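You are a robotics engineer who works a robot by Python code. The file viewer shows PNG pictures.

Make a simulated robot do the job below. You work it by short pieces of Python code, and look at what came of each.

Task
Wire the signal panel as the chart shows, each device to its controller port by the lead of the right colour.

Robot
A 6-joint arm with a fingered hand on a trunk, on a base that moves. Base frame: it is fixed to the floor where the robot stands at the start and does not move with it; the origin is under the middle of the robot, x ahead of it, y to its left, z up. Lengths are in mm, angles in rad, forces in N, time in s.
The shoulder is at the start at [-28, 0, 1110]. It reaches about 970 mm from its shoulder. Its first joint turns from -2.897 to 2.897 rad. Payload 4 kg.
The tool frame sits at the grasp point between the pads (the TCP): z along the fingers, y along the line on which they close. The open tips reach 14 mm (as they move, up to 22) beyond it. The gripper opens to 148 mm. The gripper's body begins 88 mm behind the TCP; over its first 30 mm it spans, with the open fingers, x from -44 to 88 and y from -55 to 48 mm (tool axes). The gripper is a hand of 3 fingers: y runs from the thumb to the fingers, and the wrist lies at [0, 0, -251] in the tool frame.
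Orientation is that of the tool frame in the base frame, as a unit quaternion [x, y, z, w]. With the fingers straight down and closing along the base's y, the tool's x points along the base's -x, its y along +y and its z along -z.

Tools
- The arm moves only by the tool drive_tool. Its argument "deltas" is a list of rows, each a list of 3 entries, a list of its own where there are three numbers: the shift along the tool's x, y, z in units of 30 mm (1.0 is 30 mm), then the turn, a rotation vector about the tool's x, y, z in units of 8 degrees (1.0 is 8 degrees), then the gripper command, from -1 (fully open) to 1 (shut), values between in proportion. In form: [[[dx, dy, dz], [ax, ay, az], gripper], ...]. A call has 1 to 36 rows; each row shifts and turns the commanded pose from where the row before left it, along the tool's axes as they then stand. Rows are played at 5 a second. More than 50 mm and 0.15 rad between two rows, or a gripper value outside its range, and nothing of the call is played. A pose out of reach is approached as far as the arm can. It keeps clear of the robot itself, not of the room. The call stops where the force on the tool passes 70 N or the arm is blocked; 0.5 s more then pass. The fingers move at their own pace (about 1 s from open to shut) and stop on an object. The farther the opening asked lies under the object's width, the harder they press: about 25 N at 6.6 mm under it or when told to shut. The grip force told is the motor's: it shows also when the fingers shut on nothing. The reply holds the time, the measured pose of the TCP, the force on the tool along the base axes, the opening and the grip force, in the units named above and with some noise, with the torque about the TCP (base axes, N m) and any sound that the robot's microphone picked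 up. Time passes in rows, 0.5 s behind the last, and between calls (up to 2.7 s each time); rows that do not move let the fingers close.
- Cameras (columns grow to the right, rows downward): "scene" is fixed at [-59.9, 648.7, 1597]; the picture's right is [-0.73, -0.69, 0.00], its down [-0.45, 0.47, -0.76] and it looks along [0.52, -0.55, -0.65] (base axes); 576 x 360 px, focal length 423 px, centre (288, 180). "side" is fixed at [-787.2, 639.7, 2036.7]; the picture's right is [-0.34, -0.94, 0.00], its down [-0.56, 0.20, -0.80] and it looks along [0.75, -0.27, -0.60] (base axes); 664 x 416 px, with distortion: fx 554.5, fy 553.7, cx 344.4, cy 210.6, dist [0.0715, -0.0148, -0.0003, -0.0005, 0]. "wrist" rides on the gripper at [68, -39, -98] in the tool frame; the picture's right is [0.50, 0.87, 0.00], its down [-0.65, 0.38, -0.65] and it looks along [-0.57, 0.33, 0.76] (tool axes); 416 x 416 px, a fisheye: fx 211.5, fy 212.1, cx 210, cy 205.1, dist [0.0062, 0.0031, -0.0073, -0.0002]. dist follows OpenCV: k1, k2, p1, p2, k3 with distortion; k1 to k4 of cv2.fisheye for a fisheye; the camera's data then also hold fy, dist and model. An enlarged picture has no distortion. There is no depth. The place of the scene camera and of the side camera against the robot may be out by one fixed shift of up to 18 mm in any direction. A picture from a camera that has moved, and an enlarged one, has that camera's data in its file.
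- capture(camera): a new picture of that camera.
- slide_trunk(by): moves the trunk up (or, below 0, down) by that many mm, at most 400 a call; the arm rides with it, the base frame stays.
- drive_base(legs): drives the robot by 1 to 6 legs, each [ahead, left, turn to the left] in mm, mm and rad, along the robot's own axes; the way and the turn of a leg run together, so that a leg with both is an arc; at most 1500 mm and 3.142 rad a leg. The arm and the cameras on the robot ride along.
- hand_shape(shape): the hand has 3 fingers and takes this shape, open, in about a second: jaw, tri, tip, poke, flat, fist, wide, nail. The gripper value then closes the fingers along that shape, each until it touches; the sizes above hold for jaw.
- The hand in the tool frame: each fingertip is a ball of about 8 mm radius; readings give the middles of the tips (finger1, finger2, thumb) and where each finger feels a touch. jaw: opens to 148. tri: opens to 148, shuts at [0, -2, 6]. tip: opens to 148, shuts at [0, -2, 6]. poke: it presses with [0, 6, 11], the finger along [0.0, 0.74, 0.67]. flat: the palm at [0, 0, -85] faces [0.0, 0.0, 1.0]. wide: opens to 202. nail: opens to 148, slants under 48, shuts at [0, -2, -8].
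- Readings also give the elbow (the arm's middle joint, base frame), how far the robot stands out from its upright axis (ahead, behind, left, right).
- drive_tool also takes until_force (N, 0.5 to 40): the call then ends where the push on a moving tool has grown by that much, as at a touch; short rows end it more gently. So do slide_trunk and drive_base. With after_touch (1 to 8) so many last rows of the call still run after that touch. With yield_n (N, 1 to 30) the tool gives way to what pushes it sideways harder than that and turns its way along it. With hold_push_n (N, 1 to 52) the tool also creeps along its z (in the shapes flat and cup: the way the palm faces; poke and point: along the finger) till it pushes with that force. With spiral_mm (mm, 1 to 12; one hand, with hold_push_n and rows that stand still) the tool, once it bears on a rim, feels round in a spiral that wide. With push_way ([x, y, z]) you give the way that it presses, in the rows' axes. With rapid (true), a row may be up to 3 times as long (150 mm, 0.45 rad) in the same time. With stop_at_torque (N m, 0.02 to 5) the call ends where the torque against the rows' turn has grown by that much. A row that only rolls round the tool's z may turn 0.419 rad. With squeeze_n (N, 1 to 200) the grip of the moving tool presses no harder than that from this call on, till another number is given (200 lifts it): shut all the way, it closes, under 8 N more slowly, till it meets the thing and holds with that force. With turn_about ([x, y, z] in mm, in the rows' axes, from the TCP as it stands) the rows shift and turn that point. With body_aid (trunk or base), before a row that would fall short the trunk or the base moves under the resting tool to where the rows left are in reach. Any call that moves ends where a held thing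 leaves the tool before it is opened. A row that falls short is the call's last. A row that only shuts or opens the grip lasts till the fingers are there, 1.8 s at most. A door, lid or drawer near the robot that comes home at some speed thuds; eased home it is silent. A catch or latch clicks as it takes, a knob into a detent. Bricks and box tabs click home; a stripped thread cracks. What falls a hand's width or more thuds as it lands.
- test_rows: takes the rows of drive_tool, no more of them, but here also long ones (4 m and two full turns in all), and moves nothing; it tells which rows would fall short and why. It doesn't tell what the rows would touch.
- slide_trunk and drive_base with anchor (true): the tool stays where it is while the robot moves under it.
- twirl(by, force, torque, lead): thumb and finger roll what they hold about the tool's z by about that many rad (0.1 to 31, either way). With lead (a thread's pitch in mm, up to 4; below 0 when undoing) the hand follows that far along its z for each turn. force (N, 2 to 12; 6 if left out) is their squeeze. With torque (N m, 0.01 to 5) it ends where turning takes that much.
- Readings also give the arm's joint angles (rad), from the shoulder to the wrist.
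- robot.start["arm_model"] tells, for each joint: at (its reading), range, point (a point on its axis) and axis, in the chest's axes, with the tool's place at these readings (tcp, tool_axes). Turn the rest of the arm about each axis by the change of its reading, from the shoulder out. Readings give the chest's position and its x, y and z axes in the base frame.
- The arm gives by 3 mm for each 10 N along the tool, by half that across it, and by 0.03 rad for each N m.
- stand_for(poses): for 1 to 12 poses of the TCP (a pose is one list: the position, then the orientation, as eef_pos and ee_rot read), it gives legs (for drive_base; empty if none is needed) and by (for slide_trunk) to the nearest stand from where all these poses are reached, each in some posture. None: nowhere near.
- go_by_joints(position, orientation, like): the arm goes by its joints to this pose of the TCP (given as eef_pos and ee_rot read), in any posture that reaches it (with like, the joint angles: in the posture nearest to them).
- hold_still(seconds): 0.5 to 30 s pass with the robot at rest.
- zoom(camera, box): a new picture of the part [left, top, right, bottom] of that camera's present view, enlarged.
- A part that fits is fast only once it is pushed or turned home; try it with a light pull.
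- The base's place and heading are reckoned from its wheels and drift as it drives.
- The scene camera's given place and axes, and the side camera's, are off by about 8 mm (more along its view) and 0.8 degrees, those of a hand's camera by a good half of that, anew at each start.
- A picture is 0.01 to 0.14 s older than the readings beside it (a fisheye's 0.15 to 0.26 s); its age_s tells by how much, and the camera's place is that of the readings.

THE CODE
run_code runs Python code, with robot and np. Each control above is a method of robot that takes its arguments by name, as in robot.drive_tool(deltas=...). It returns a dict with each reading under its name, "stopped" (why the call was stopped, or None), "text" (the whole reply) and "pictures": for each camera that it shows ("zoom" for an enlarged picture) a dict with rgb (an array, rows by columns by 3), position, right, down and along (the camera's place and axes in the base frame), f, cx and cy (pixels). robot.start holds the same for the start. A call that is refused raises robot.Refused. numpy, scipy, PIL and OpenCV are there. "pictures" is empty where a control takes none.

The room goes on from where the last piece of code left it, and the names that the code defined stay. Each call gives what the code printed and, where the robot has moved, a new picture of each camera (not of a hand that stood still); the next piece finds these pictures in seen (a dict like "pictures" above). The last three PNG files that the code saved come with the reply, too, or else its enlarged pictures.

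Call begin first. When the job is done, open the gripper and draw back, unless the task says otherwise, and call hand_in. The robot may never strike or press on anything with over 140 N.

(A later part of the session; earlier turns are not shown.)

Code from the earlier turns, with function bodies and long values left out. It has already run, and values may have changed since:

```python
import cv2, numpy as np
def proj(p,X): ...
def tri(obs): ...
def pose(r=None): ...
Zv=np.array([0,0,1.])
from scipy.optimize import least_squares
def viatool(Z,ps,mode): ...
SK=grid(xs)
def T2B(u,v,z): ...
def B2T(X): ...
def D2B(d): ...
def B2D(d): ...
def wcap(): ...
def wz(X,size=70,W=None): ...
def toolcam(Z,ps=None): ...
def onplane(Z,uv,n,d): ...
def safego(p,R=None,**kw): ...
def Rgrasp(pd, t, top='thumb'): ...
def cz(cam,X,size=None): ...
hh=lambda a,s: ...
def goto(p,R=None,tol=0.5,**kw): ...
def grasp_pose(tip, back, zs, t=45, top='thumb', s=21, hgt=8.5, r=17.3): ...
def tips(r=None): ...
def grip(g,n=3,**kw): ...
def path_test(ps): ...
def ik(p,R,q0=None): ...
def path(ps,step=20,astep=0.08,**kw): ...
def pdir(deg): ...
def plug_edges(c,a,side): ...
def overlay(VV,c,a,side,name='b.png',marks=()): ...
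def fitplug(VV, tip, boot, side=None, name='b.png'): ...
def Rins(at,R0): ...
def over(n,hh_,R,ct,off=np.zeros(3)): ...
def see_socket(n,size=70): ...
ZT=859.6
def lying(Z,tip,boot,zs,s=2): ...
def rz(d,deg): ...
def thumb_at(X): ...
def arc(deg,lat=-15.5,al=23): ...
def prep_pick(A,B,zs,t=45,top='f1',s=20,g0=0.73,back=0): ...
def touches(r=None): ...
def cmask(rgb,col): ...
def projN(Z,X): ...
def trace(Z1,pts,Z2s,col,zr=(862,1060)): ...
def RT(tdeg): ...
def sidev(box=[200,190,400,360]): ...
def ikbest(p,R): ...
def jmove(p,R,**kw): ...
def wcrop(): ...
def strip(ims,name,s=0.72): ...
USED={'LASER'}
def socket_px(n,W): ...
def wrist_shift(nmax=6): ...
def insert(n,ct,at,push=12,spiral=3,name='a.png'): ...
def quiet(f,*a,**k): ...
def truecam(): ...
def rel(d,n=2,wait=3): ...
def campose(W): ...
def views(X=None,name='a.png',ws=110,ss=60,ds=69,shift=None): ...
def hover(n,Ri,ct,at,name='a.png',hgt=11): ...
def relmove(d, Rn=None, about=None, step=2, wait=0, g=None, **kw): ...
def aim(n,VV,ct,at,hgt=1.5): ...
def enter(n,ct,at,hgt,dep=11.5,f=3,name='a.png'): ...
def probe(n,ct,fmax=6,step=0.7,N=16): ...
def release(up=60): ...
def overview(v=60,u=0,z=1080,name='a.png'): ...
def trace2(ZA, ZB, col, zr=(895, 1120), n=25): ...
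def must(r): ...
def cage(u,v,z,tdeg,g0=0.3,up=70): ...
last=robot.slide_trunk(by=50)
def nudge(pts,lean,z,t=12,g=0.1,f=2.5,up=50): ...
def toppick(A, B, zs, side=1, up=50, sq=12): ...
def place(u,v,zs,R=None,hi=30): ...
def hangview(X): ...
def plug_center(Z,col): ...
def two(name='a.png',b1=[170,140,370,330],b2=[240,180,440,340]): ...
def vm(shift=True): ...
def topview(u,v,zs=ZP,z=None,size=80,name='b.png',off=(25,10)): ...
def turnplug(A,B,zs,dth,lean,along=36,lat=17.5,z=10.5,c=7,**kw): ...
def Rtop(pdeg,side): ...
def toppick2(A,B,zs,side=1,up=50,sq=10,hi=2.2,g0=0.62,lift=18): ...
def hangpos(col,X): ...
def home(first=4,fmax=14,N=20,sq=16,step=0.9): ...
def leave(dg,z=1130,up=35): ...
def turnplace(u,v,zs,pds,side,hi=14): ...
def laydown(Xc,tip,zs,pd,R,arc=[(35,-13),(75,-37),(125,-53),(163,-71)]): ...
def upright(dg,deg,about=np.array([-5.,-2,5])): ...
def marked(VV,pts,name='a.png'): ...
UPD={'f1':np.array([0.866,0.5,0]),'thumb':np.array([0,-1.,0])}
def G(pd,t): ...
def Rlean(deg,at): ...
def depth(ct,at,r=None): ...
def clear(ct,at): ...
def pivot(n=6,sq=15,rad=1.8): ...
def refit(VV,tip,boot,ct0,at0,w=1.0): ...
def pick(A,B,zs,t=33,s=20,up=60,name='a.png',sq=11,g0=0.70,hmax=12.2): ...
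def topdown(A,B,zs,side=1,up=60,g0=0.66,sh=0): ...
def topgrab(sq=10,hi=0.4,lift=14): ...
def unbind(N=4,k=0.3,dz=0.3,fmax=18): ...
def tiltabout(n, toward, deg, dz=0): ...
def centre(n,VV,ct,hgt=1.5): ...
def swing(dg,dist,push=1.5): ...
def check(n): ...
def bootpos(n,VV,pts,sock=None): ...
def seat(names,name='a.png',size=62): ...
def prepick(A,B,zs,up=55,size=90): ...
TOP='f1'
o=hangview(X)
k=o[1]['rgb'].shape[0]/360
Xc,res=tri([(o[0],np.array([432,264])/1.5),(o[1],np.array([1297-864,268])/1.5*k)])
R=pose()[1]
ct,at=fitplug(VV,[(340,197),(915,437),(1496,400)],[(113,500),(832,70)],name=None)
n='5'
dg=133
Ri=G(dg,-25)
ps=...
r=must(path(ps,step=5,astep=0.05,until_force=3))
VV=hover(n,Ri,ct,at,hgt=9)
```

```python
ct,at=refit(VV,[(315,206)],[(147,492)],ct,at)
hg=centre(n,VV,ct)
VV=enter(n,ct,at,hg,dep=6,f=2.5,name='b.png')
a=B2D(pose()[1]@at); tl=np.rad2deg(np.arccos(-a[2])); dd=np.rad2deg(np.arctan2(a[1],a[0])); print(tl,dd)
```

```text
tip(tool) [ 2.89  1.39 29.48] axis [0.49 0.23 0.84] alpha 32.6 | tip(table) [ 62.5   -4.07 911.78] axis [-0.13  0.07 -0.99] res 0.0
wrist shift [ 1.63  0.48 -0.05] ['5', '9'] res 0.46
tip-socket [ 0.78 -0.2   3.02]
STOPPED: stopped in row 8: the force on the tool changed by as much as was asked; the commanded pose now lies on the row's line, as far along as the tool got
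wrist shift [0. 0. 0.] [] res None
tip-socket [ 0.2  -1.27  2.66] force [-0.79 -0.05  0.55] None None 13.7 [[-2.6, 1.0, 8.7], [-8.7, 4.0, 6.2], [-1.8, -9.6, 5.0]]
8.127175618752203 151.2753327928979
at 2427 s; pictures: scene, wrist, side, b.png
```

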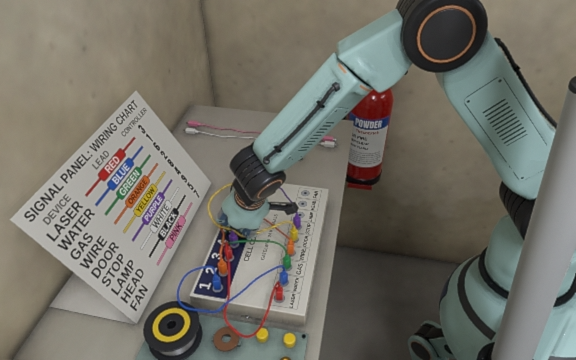

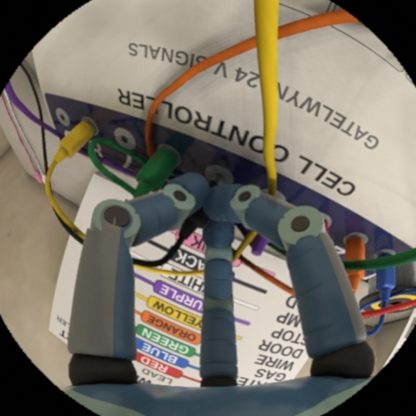

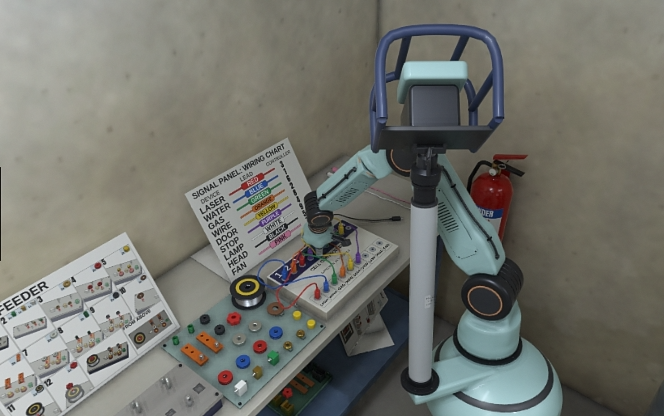

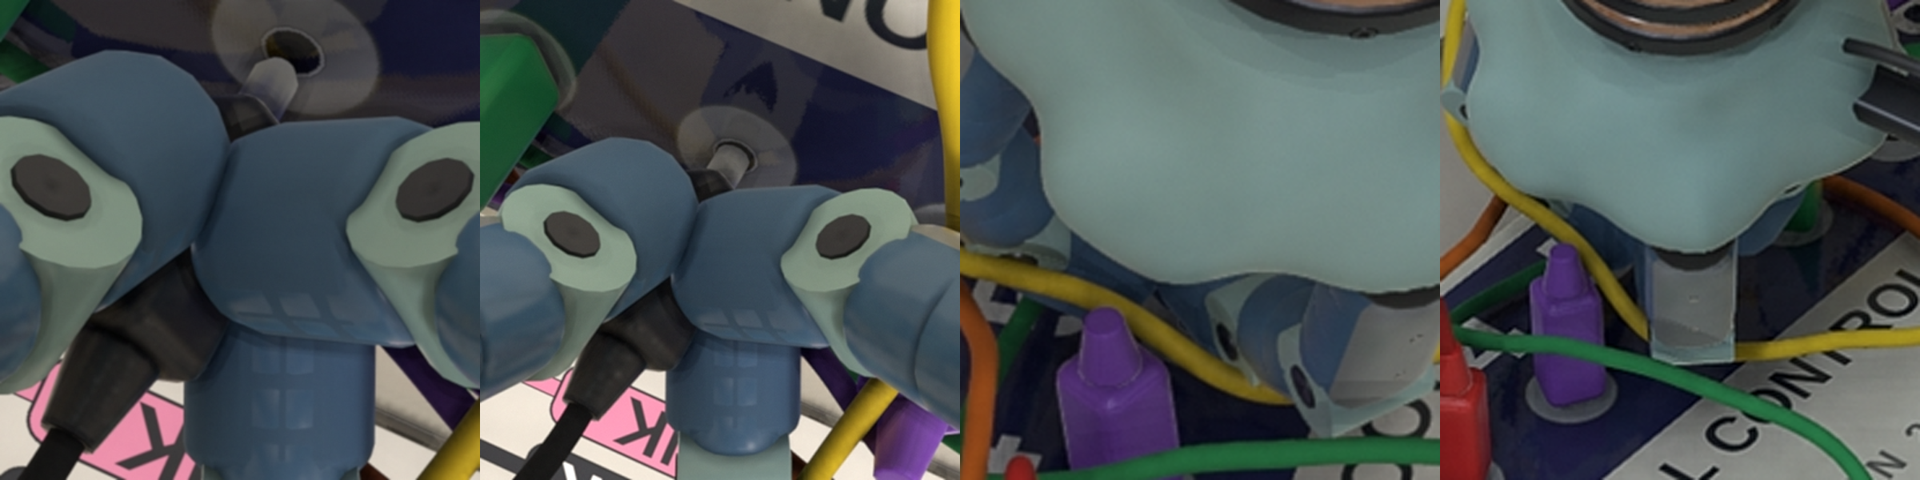

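```python
swing(148,3.5,push=2.0)
VV=check(n)
```

```text
push [-1.2   0.21  3.48]
0 [-2.1  0.   1.6] [0.32 0.04 2.71] None 13.8
1 [-3.9  2.1 -0.3] [ 1.37 -0.34  2.35] None 13.8
wrist shift [ 0.82  0.85 -0.51] ['9'] res 0.0
at 2430 s; pictures: scene, wrist, side, a.png
```

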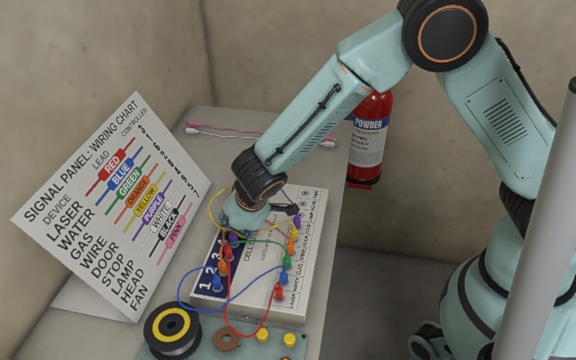

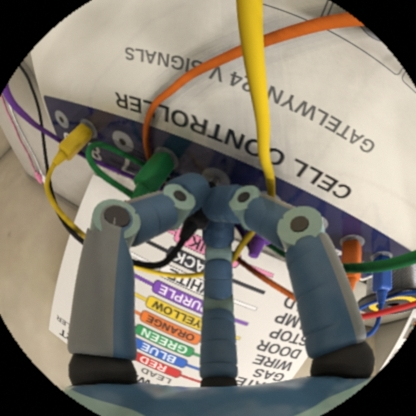

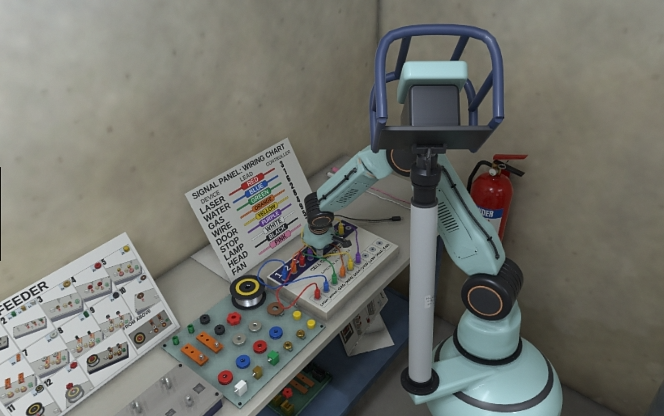

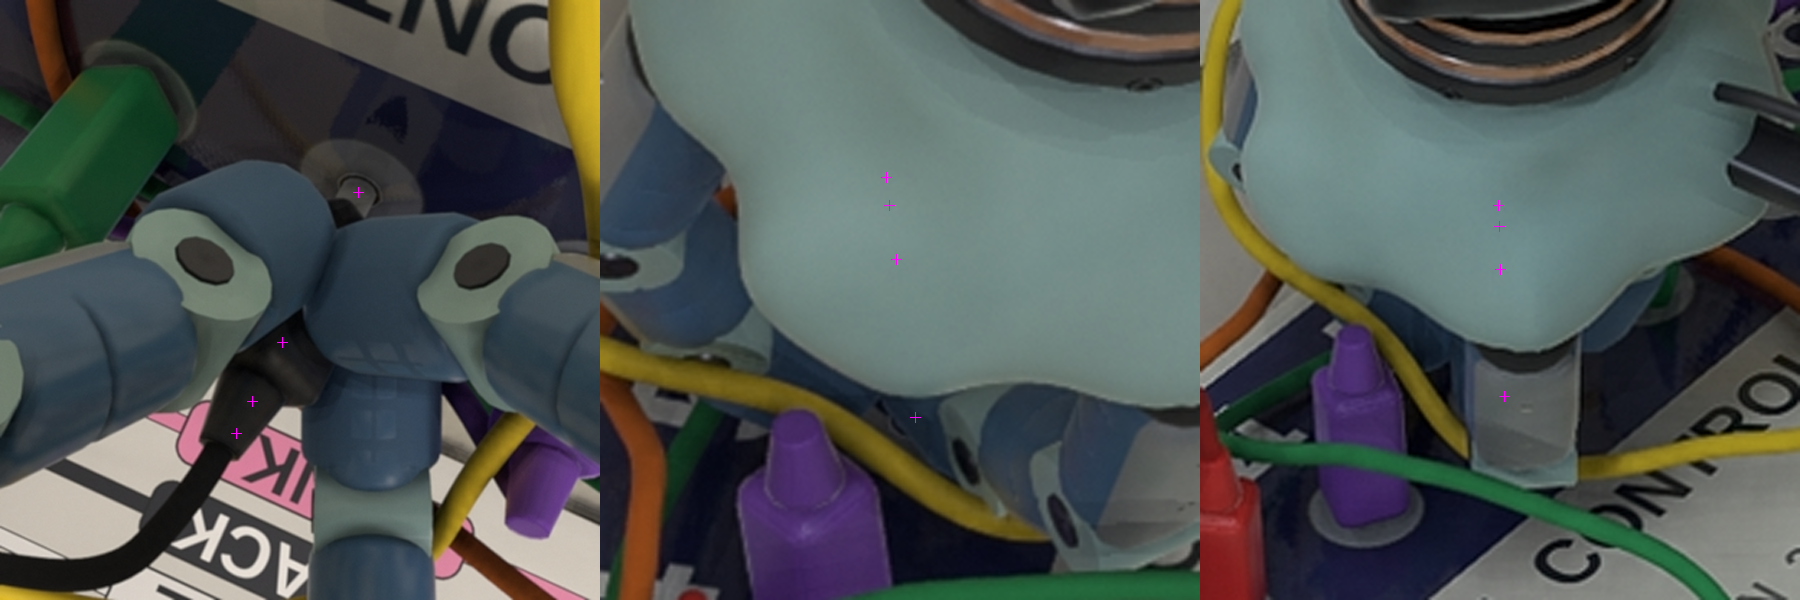

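```python
hd=home(first=4,sq=15,fmax=13.5)
VV=check(n)
```

```text
first -1.3 [0.45 0.02 6.03] None 14.9 [[-5.6, 0.4, 8.3], [-8.7, 3.6, 6.4], [-2.3, -7.7, 6.0]]
0 -2.6 [-0.4   0.65  9.18] None 14.4 [[-4.1, 1.5, 7.6], [-8.6, 3.4, 6.1], [-2.1, -7.0, 5.4]]
1 -2.6 [-0.03  0.38  8.49] None 15.2 [[-4.0, 1.0, 7.3], [-8.8, 4.0, 6.5], [-1.4, -7.9, 5.0]]
2 -3.0 [-0.66  1.16  9.98] None 14.9 [[-4.2, 0.9, 8.8], [-8.6, 3.0, 6.4], [-1.6, -8.4, 5.0]]
3 -4.1 [-0.69  0.46 11.09] None 14.8 [[-5.5, 0.5, 7.6], [-9.3, 3.4, 6.3], [-2.0, -9.2, 5.6]]
4 -4.2 [-1.93  0.67 11.43] None 15.5 [[-4.0, -0.1, 8.3], [-9.0, 3.8, 6.4], [-1.8, -9.2, 5.6]]
5 -4.3 [-1.49  1.01 13.32] None 15.1 [[-3.4, -0.4, 7.2], [-9.1, 4.5, 5.4], [-1.5, -8.8, 4.6]]
6 -4.3 [-2.12  1.14 13.63] None 14.9 [[-4.0, 0.0, 7.6], [-9.1, 3.8, 5.7], [-2.5, -8.2, 3.9]]
wrist shift [ 0.68  0.57 -0.14] ['5', '9'] res 0.03
at 2436 s; pictures: scene, wrist, side, a.png
```

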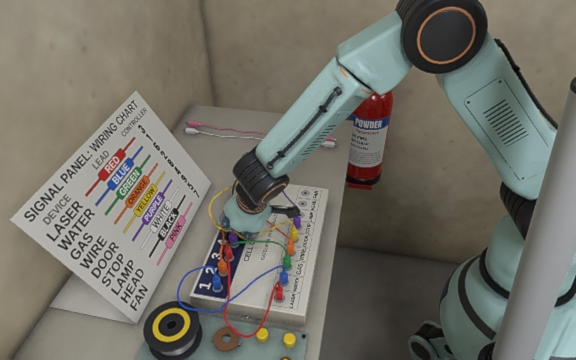

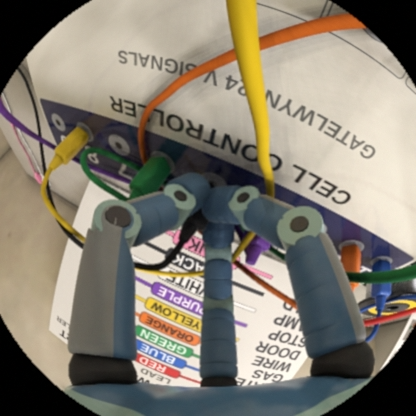

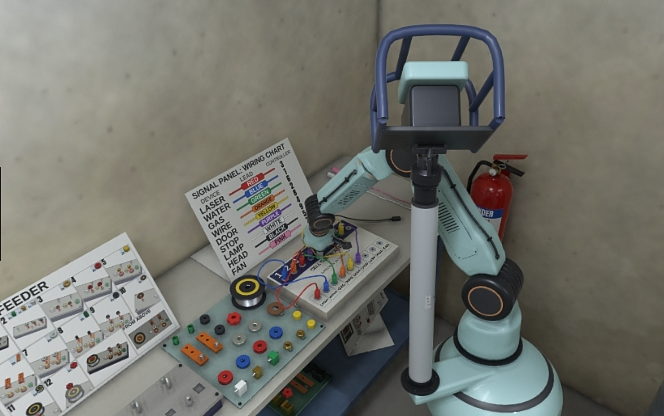

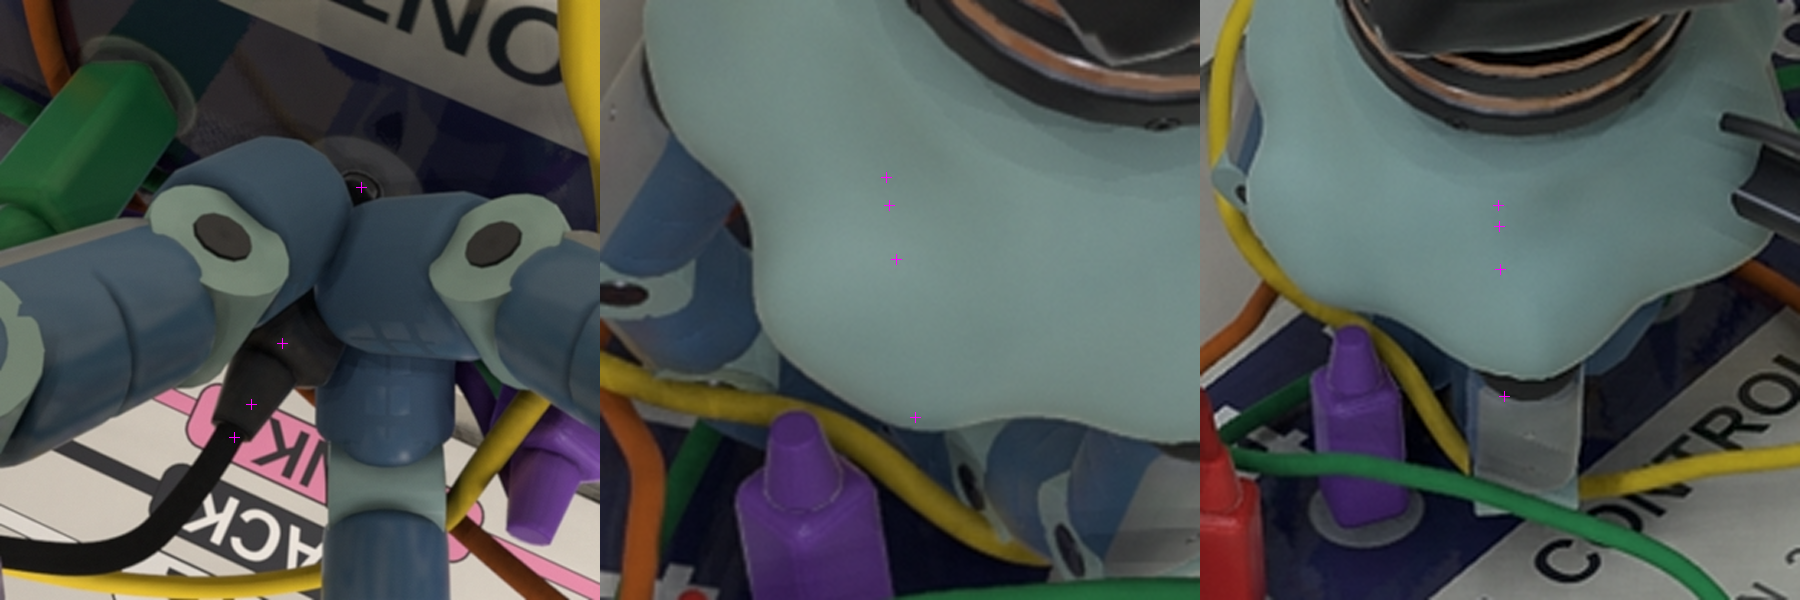

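```python
def leanest(n,VV,boot,ct0,at0,sock=None):
    Z=dict(VV[0]); p,R=Z['ps']; lat=np.cross(UPD[TOP],[0,0,1.]); l0=(ct0-25*at0)@lat
    S=SK[n]-Zv*1.0
    def rs(X):
        a=(S-X)/np.linalg.norm(S-X); m=X+22.5*a
        return np.r_[(proj(Z,X)-boot)*np.linalg.norm(X-Z['position'])/Z['f'],(R.T@(m-p))@lat-l0]
    X=least_squares(rs,SK[n]+Zv*44).x; d=B2D(X-SK[n])
    print('boot-socket',d,'tilt',np.rad2deg(np.arctan2(np.hypot(d[0],d[1]),d[2]+1)).round(1),'toward',np.rad2deg(np.arctan2(d[1],d[0])).round(0)); return d
d=leanest(n,VV,np.array([234,428.]),ct,at)
print(last['fingertips'],last.get('touch'),B2D(np.array(last['mean force'])))
```

```text
boot-socket [ 1.2  -0.65 43.38] tilt 1.8 toward -29.0
[[0.3, -0.4, -0.2], [-10.7, 8.0, 6.2], [-0.1, -13.5, 5.3]] [[-4.0, 0.0, 7.6], [-9.1, 3.8, 5.7], [-2.5, -8.2, 3.9]] [-2.12  1.14 13.63]
at 2436 s; pictures: none, as the robot has not moved
```

```python
r=relmove(pdir(150)*0.8-Zv*0.6,wait=2,squeeze_n=16); print(B2D(np.array(r['mean force'])),r.get('heard'),r.get('touch'))
if not r.get('heard'): hd=home(first=0.9,sq=16,fmax=16,N=4)
VV=check(n)
```

```text
[-0.75  0.4  11.35] None [[-5.0, 0.1, 7.6], [-8.8, 4.2, 6.0], [-1.9, -10.0, 4.8]]
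first -0.1 [-1.39  0.28 11.68] None 15.8 [[-4.2, -0.2, 8.0], [-9.0, 3.1, 6.1], [-2.4, -8.6, 5.2]]
0 -1.4 [-0.46  0.97 11.6 ] snap 15.6 [[-4.5, -0.2, 8.3], [-9.0, 3.9, 6.1], [-1.9, -8.7, 4.8]]
wrist shift [ 0.12  0.79 -1.51] ['9'] res 0.0
at 2438 s; pictures: scene, wrist, side, a.png
```

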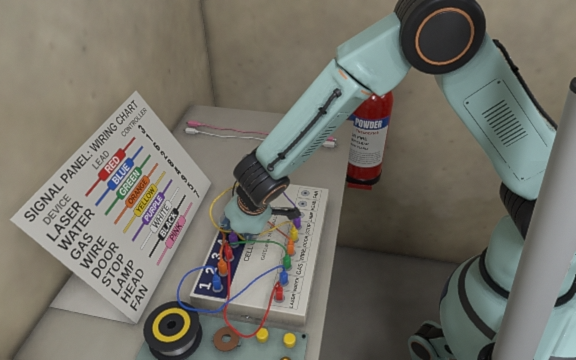

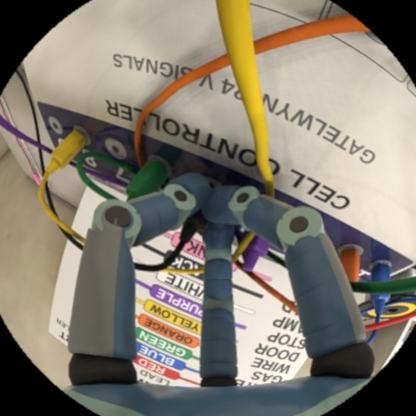

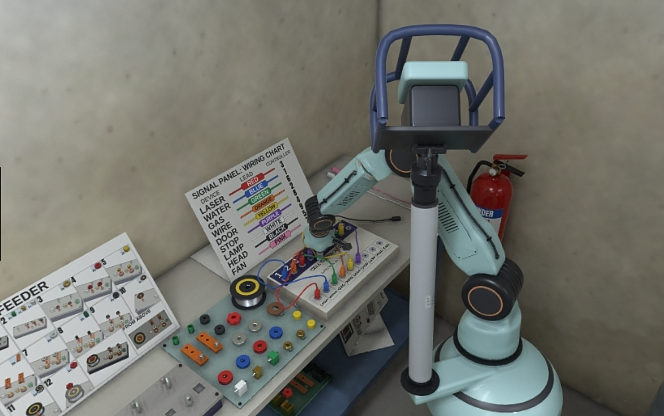

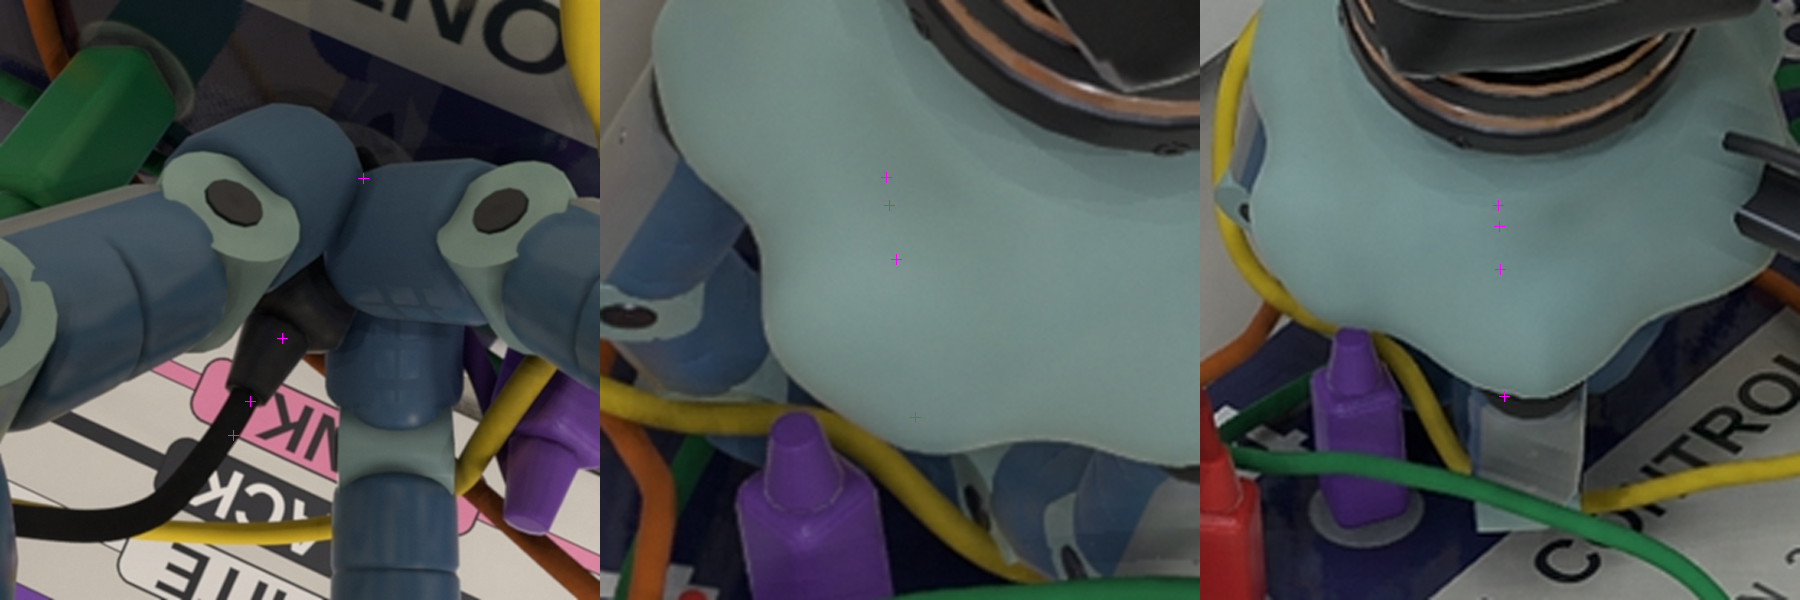

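```python
USED.add('5'); r=leave(133,z=1150)
Z=topview(-15,-310,ZT,z=1090,size=200,off=(30,40))
two('a.png',b1=[190,120,350,260],b2=[290,170,430,300])
```

```text
eased [0.81, -0.6, 5.24] None
0.0 [[16.4, 9.6, 6.1], [-17.4, 8.8, 6.0], [0.4, -19.3, 5.5]] [[18.3, 10.0, 14.5], None, None] [1.31, -0.94, 2.99] None
[[20.6, 10.9, 17.0], None, None] None
None None
None None
at 2464 s; pictures: scene, wrist, side, b.png, a.png
```

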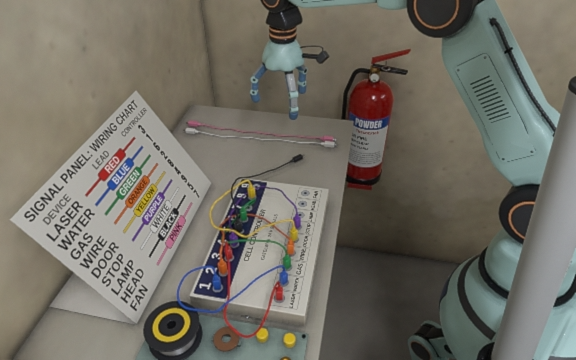

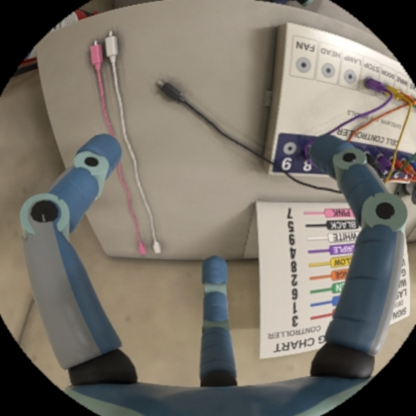

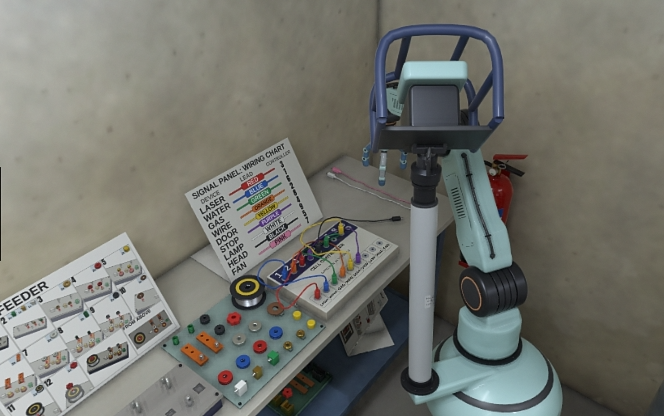

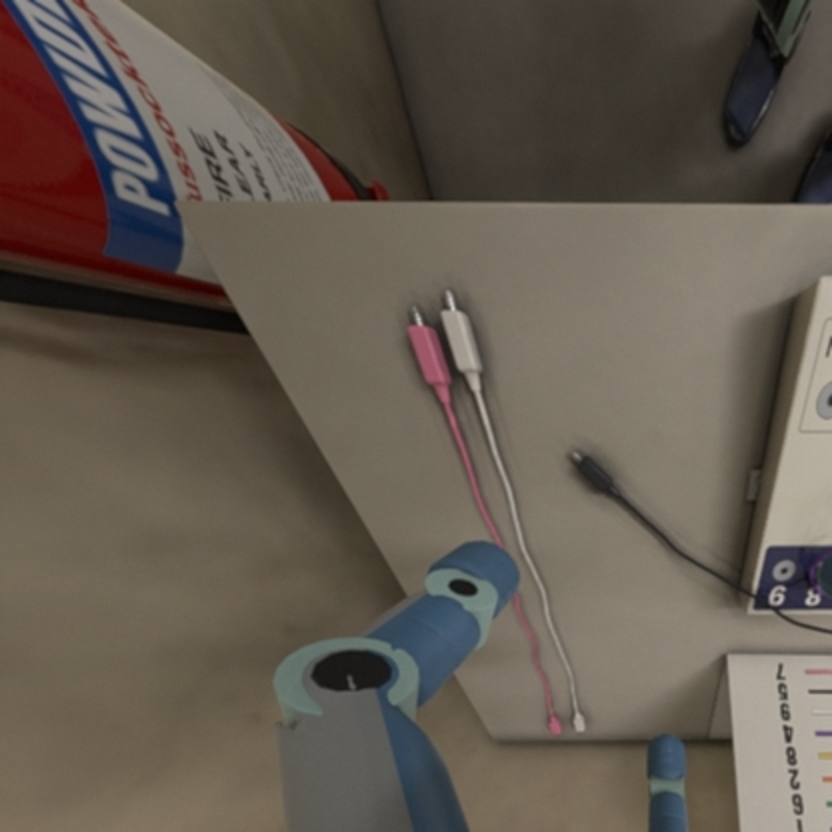

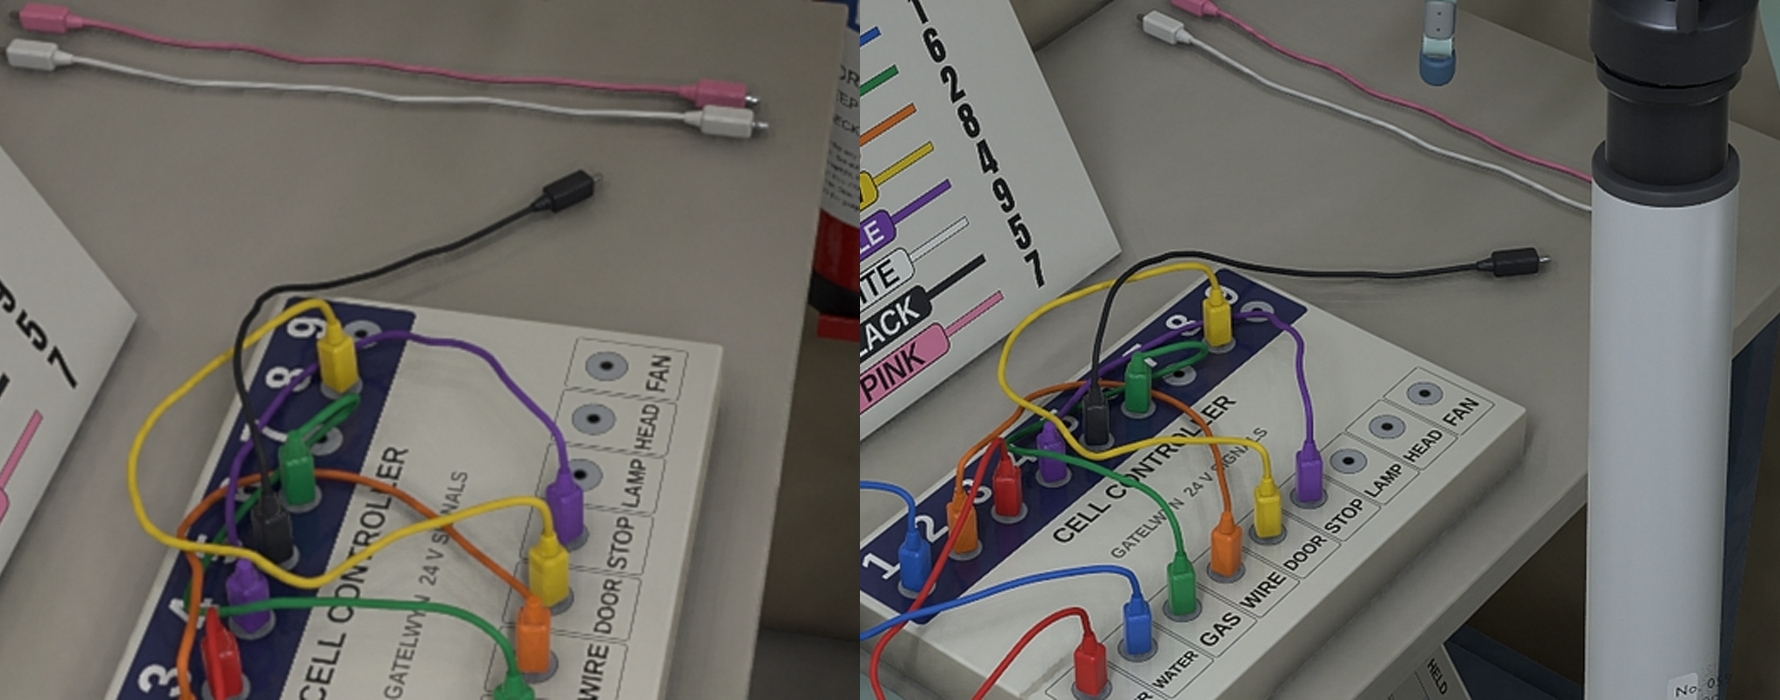

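```python
A,B=lying(Z,(571,452),(617,495),ZT)
TOP='thumb'
p,R=grasp_pose(A,B,ZT,t=33,top=TOP,s=20,hgt=9,r=18.5); print(ikbest(p,R))
Z=prepick(A,B,ZT,up=60)
```

```text
tip [ -29.01 -347.33  866.4 ] boot [   3.77 -311.36  866.4 ] len 48.7 dir -132.3
(array([-0.16,  0.87,  0.  ,  1.25, -0.62,  1.17, -0.91]), np.float64(0.0))
marks [array([206., 282.]), array([571., 601.])]
at 2468 s; pictures: scene, wrist, side, b.png
```

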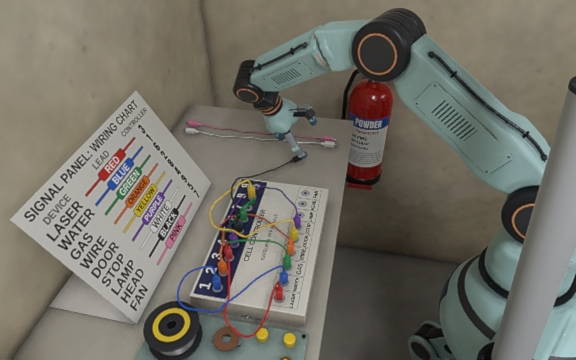

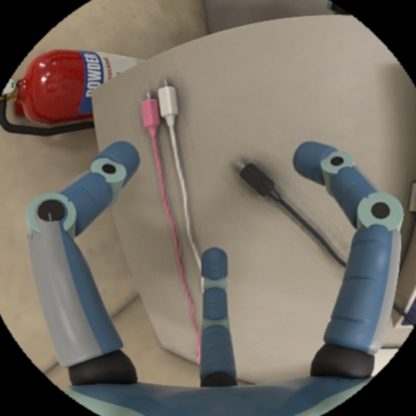

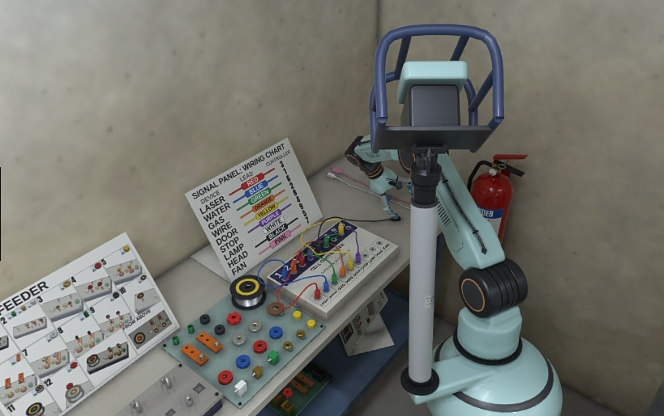

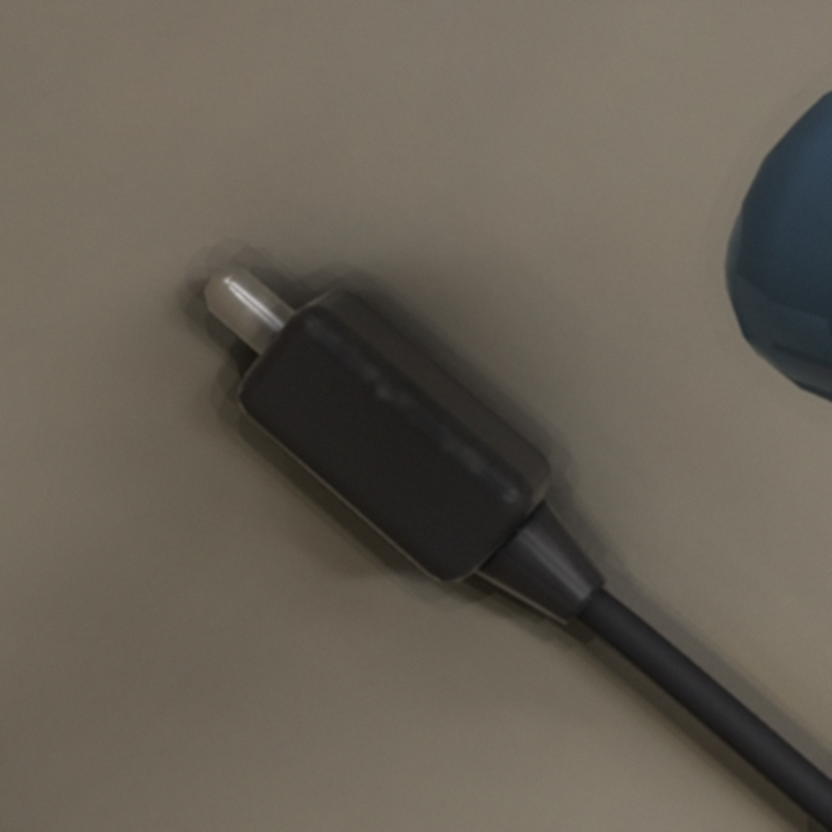

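```python
A,B=lying(Z,(213,277),(584,602),ZT)
pick(A,B,ZT,t=33,s=20.0,sq=11,up=50,name='b.png')
```

```text
tip [ -29.51 -346.51  866.4 ] boot [   3.85 -310.13  866.4 ] len 49.4 dir -132.5
ik [-0.16  0.86  0.    1.25 -0.62  1.17 -0.91] 0.0
STOPPED: stopped in row 11: the force on the tool changed by as much as was asked; the commanded pose now lies on the row's line, as far along as the tool got
down [ 9.14  9.4  23.88] [array([ -19.4, -317.9,  858.3]), None, None] [-0.3, -0.7, 1.2]
pinch 3.8 [np.float64(9.4), np.float64(10.3), np.float64(13.6)]
held 11.4 [[11.4, 6.2, 5.4], [-13.1, 6.1, 5.8], [-0.2, -7.9, 4.4]] [[6.8, 6.0, 5.8], [-7.0, 5.8, 6.3], [1.0, -3.4, 9.7]]
at 2481 s; pictures: scene, wrist, side, b.png
```

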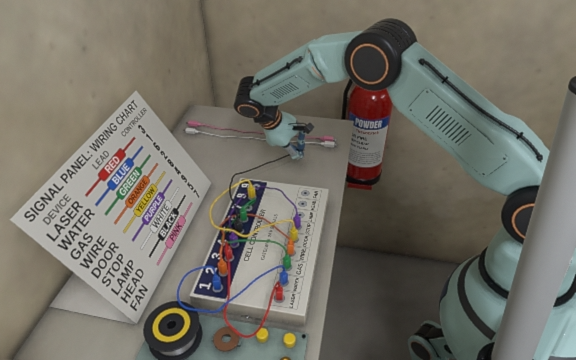

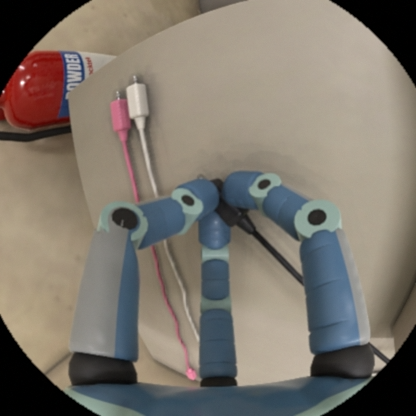

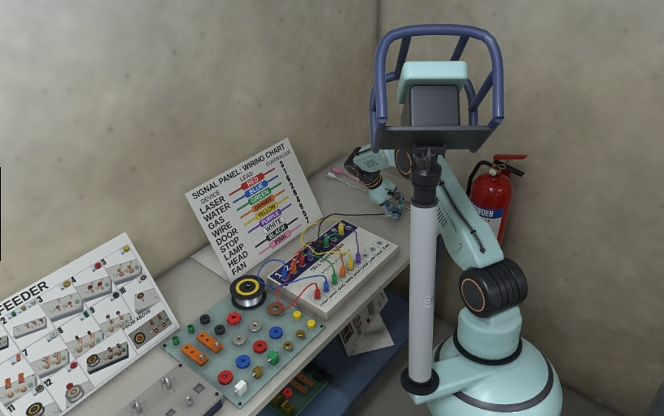

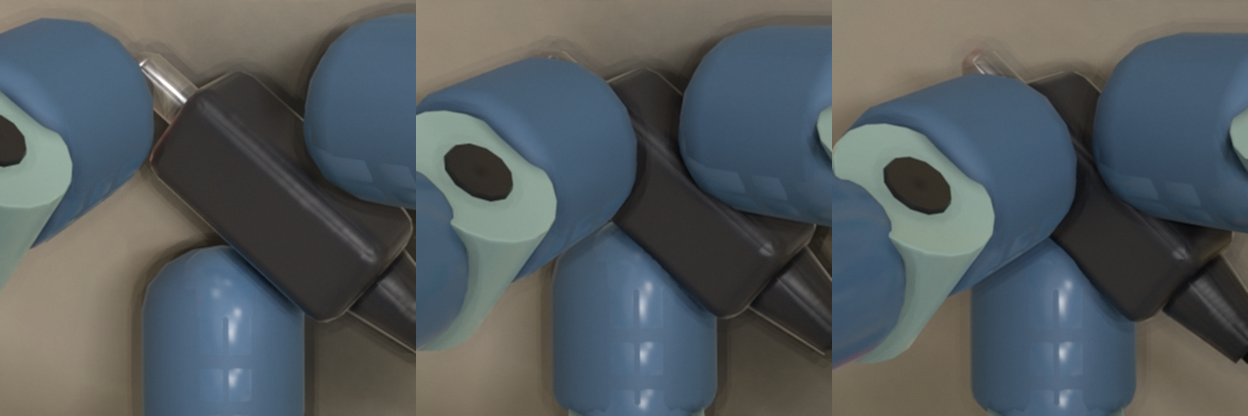

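```python
ps=[(T2B(-15,-315,940),G(-132,28)),(T2B(-30,-255,1020),G(-130,12)),(T2B(-50,-170,1050),G(-125,3)),(T2B(-58,-115,1020),G(-122,0)),(T2B(-58,-110,985),G(-120,0))]
print(path_test(ps))
r=must(path(ps,step=7,astep=0.05,until_force=4)); print(r['grasp_force'],r.get('touch'),r.get('heard'),r['wrist_force'])
two('b.png',b1=[150,80,380,310],b2=[230,130,440,330])
VV=vm()
```

```text
every row is in reach
fingertips at the last pose, as now bent (base frame): [[399.0, 126.0, 980.0], [424.0, 128.0, 980.0], [412.0, 113.0, 982.0]]
10.8 [[6.9, 6.2, 6.1], [-7.6, 6.1, 5.4], [-0.3, -2.9, 8.9]] None [0.8, 0.2, 0.0]
wrist shift [-0.02 -0.64  0.69] ['HEAD', 'FAN', 'LAMP', '9'] res 0.07
marks [[[317, 196], [132, 511]], [[910, 426], [833, 84]], [[1499, 400], [1509, 134]]]
at 2495 s; pictures: scene, wrist, side, b.png, a.png
```

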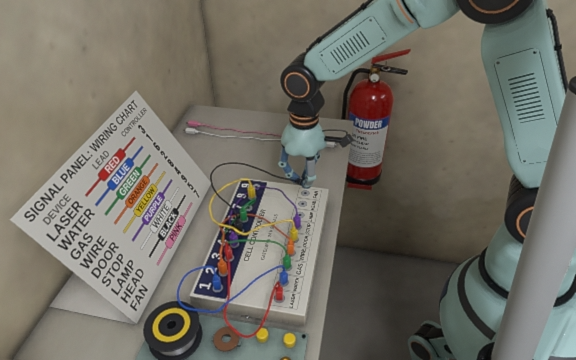

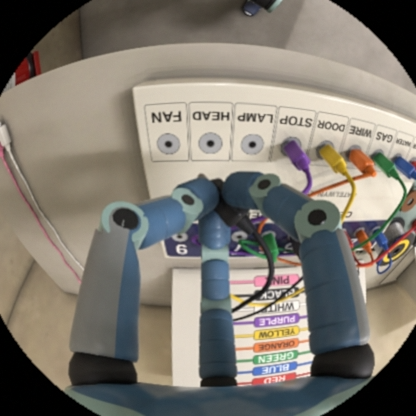

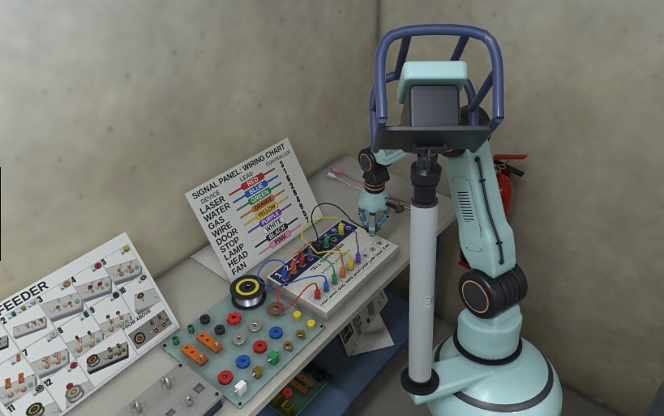

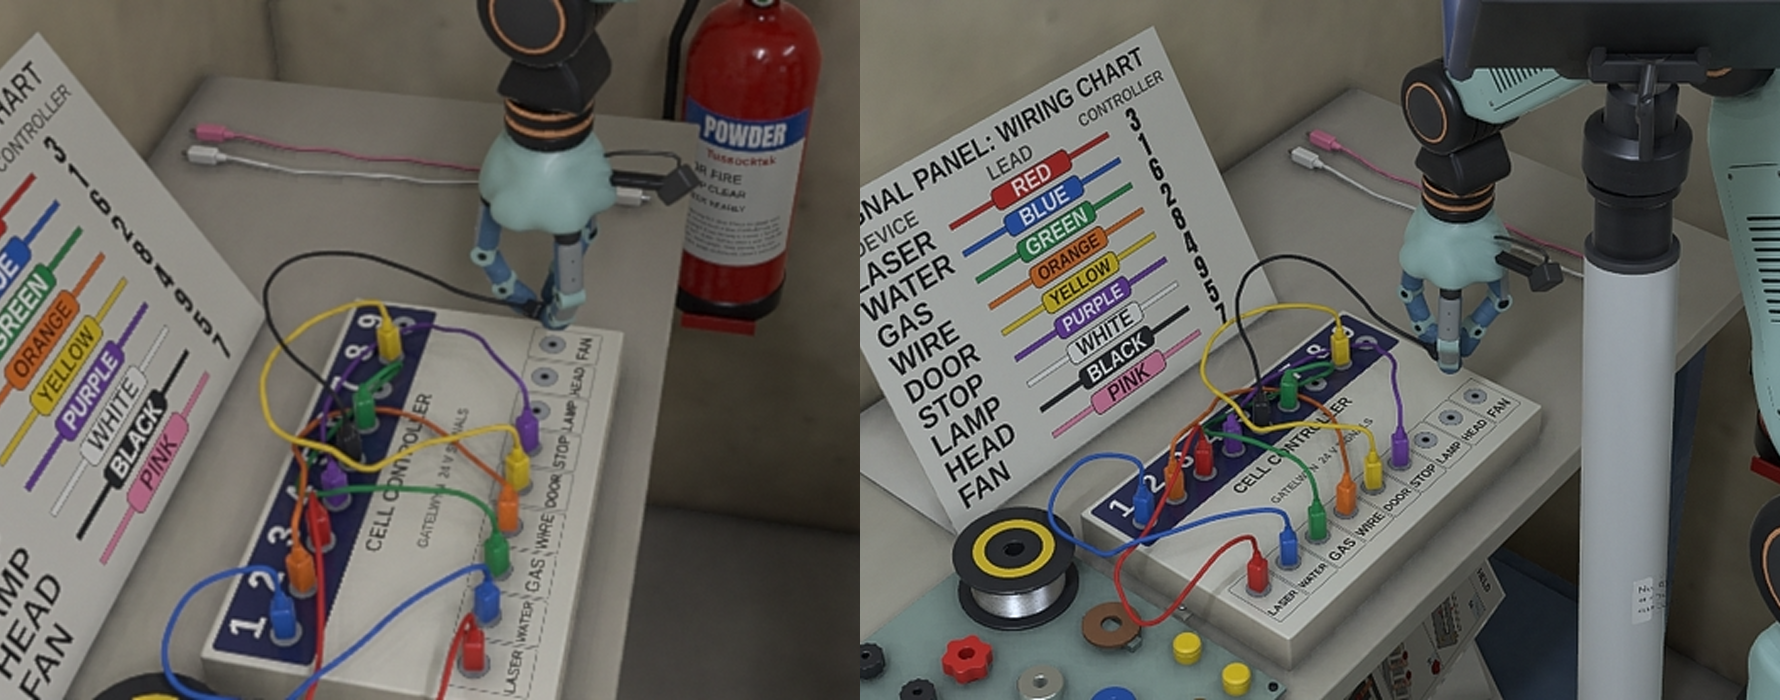

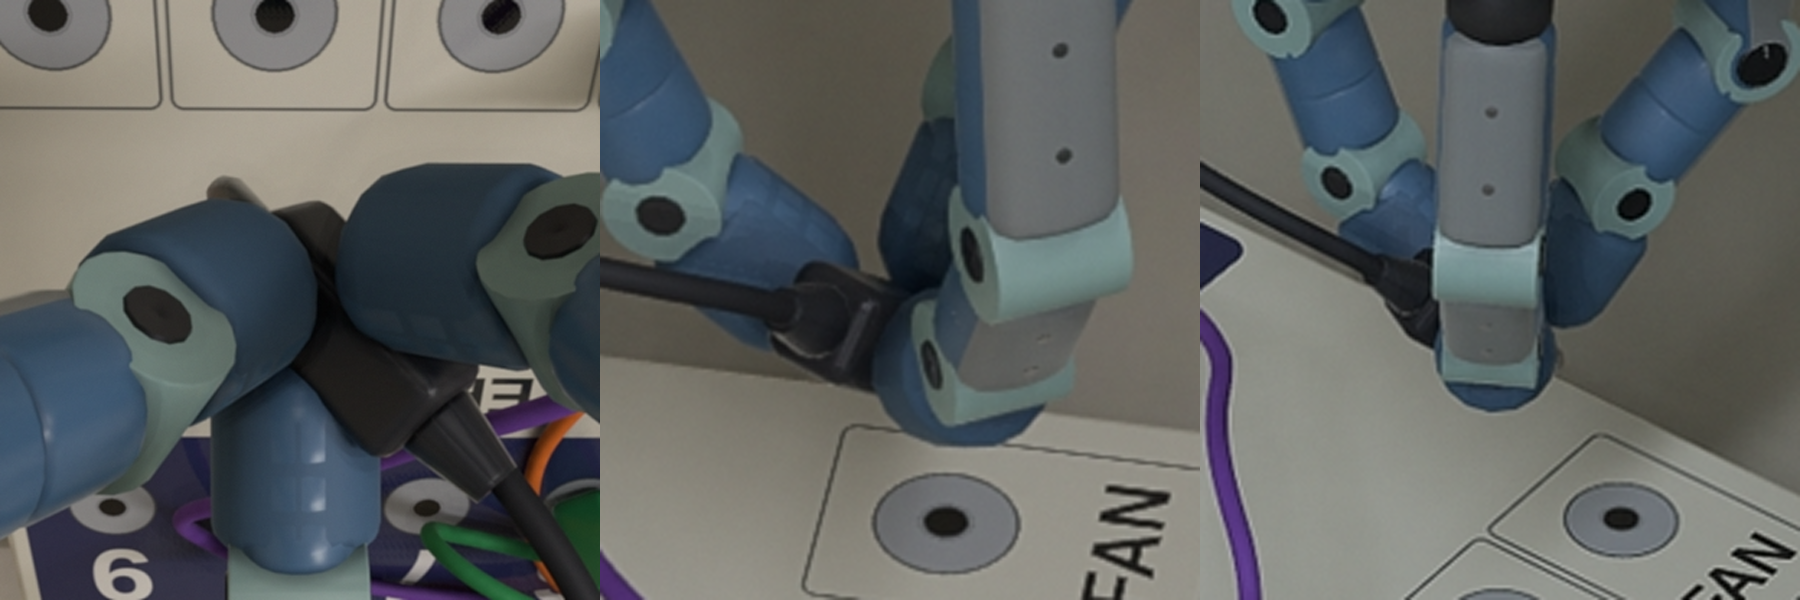

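```python
ct,at=fitplug(VV,[(225,194),(1552,358)],[(499,483),(782,308),(1375,272)],name=None); clear(ct,at)
n='HEAD'; dg=-115; Ri=G(dg,-26); print(B2D(Ri@at))
r=must(path([(over(n,35,Ri,ct),Ri)],step=6,astep=0.05,until_force=3))
VV=hover(n,Ri,ct,at,hgt=8)
```

```text
tip(tool) [ -0.21 -10.06  25.22] axis(tool) [-0.01 -0.75  0.66] alpha 48.6 | tip(table) [ -67.09 -120.85  961.02] axis [-0.36 -0.66 -0.66] res 0.89
top ball height 7.9 joint -4.5
[-0.15 -0.35 -0.92]
wrist shift [-0.08 -1.7  -0.25] ['FAN', 'HEAD', 'LAMP'] res 0.08
grip 10.8 [[7.0, 5.6, 5.2], [-6.4, 5.8, 4.6], [-0.1, -3.6, 8.9]] tip-socket [-2.69 -0.39 10.75] axis [-0.15 -0.36 -0.92]
marks [[[232, 204], [481, 464]], [[907, 387], [839, 229]], [[1509, 374], [1430, 219]]]
at 2500 s; pictures: scene, wrist, side, a.png
```

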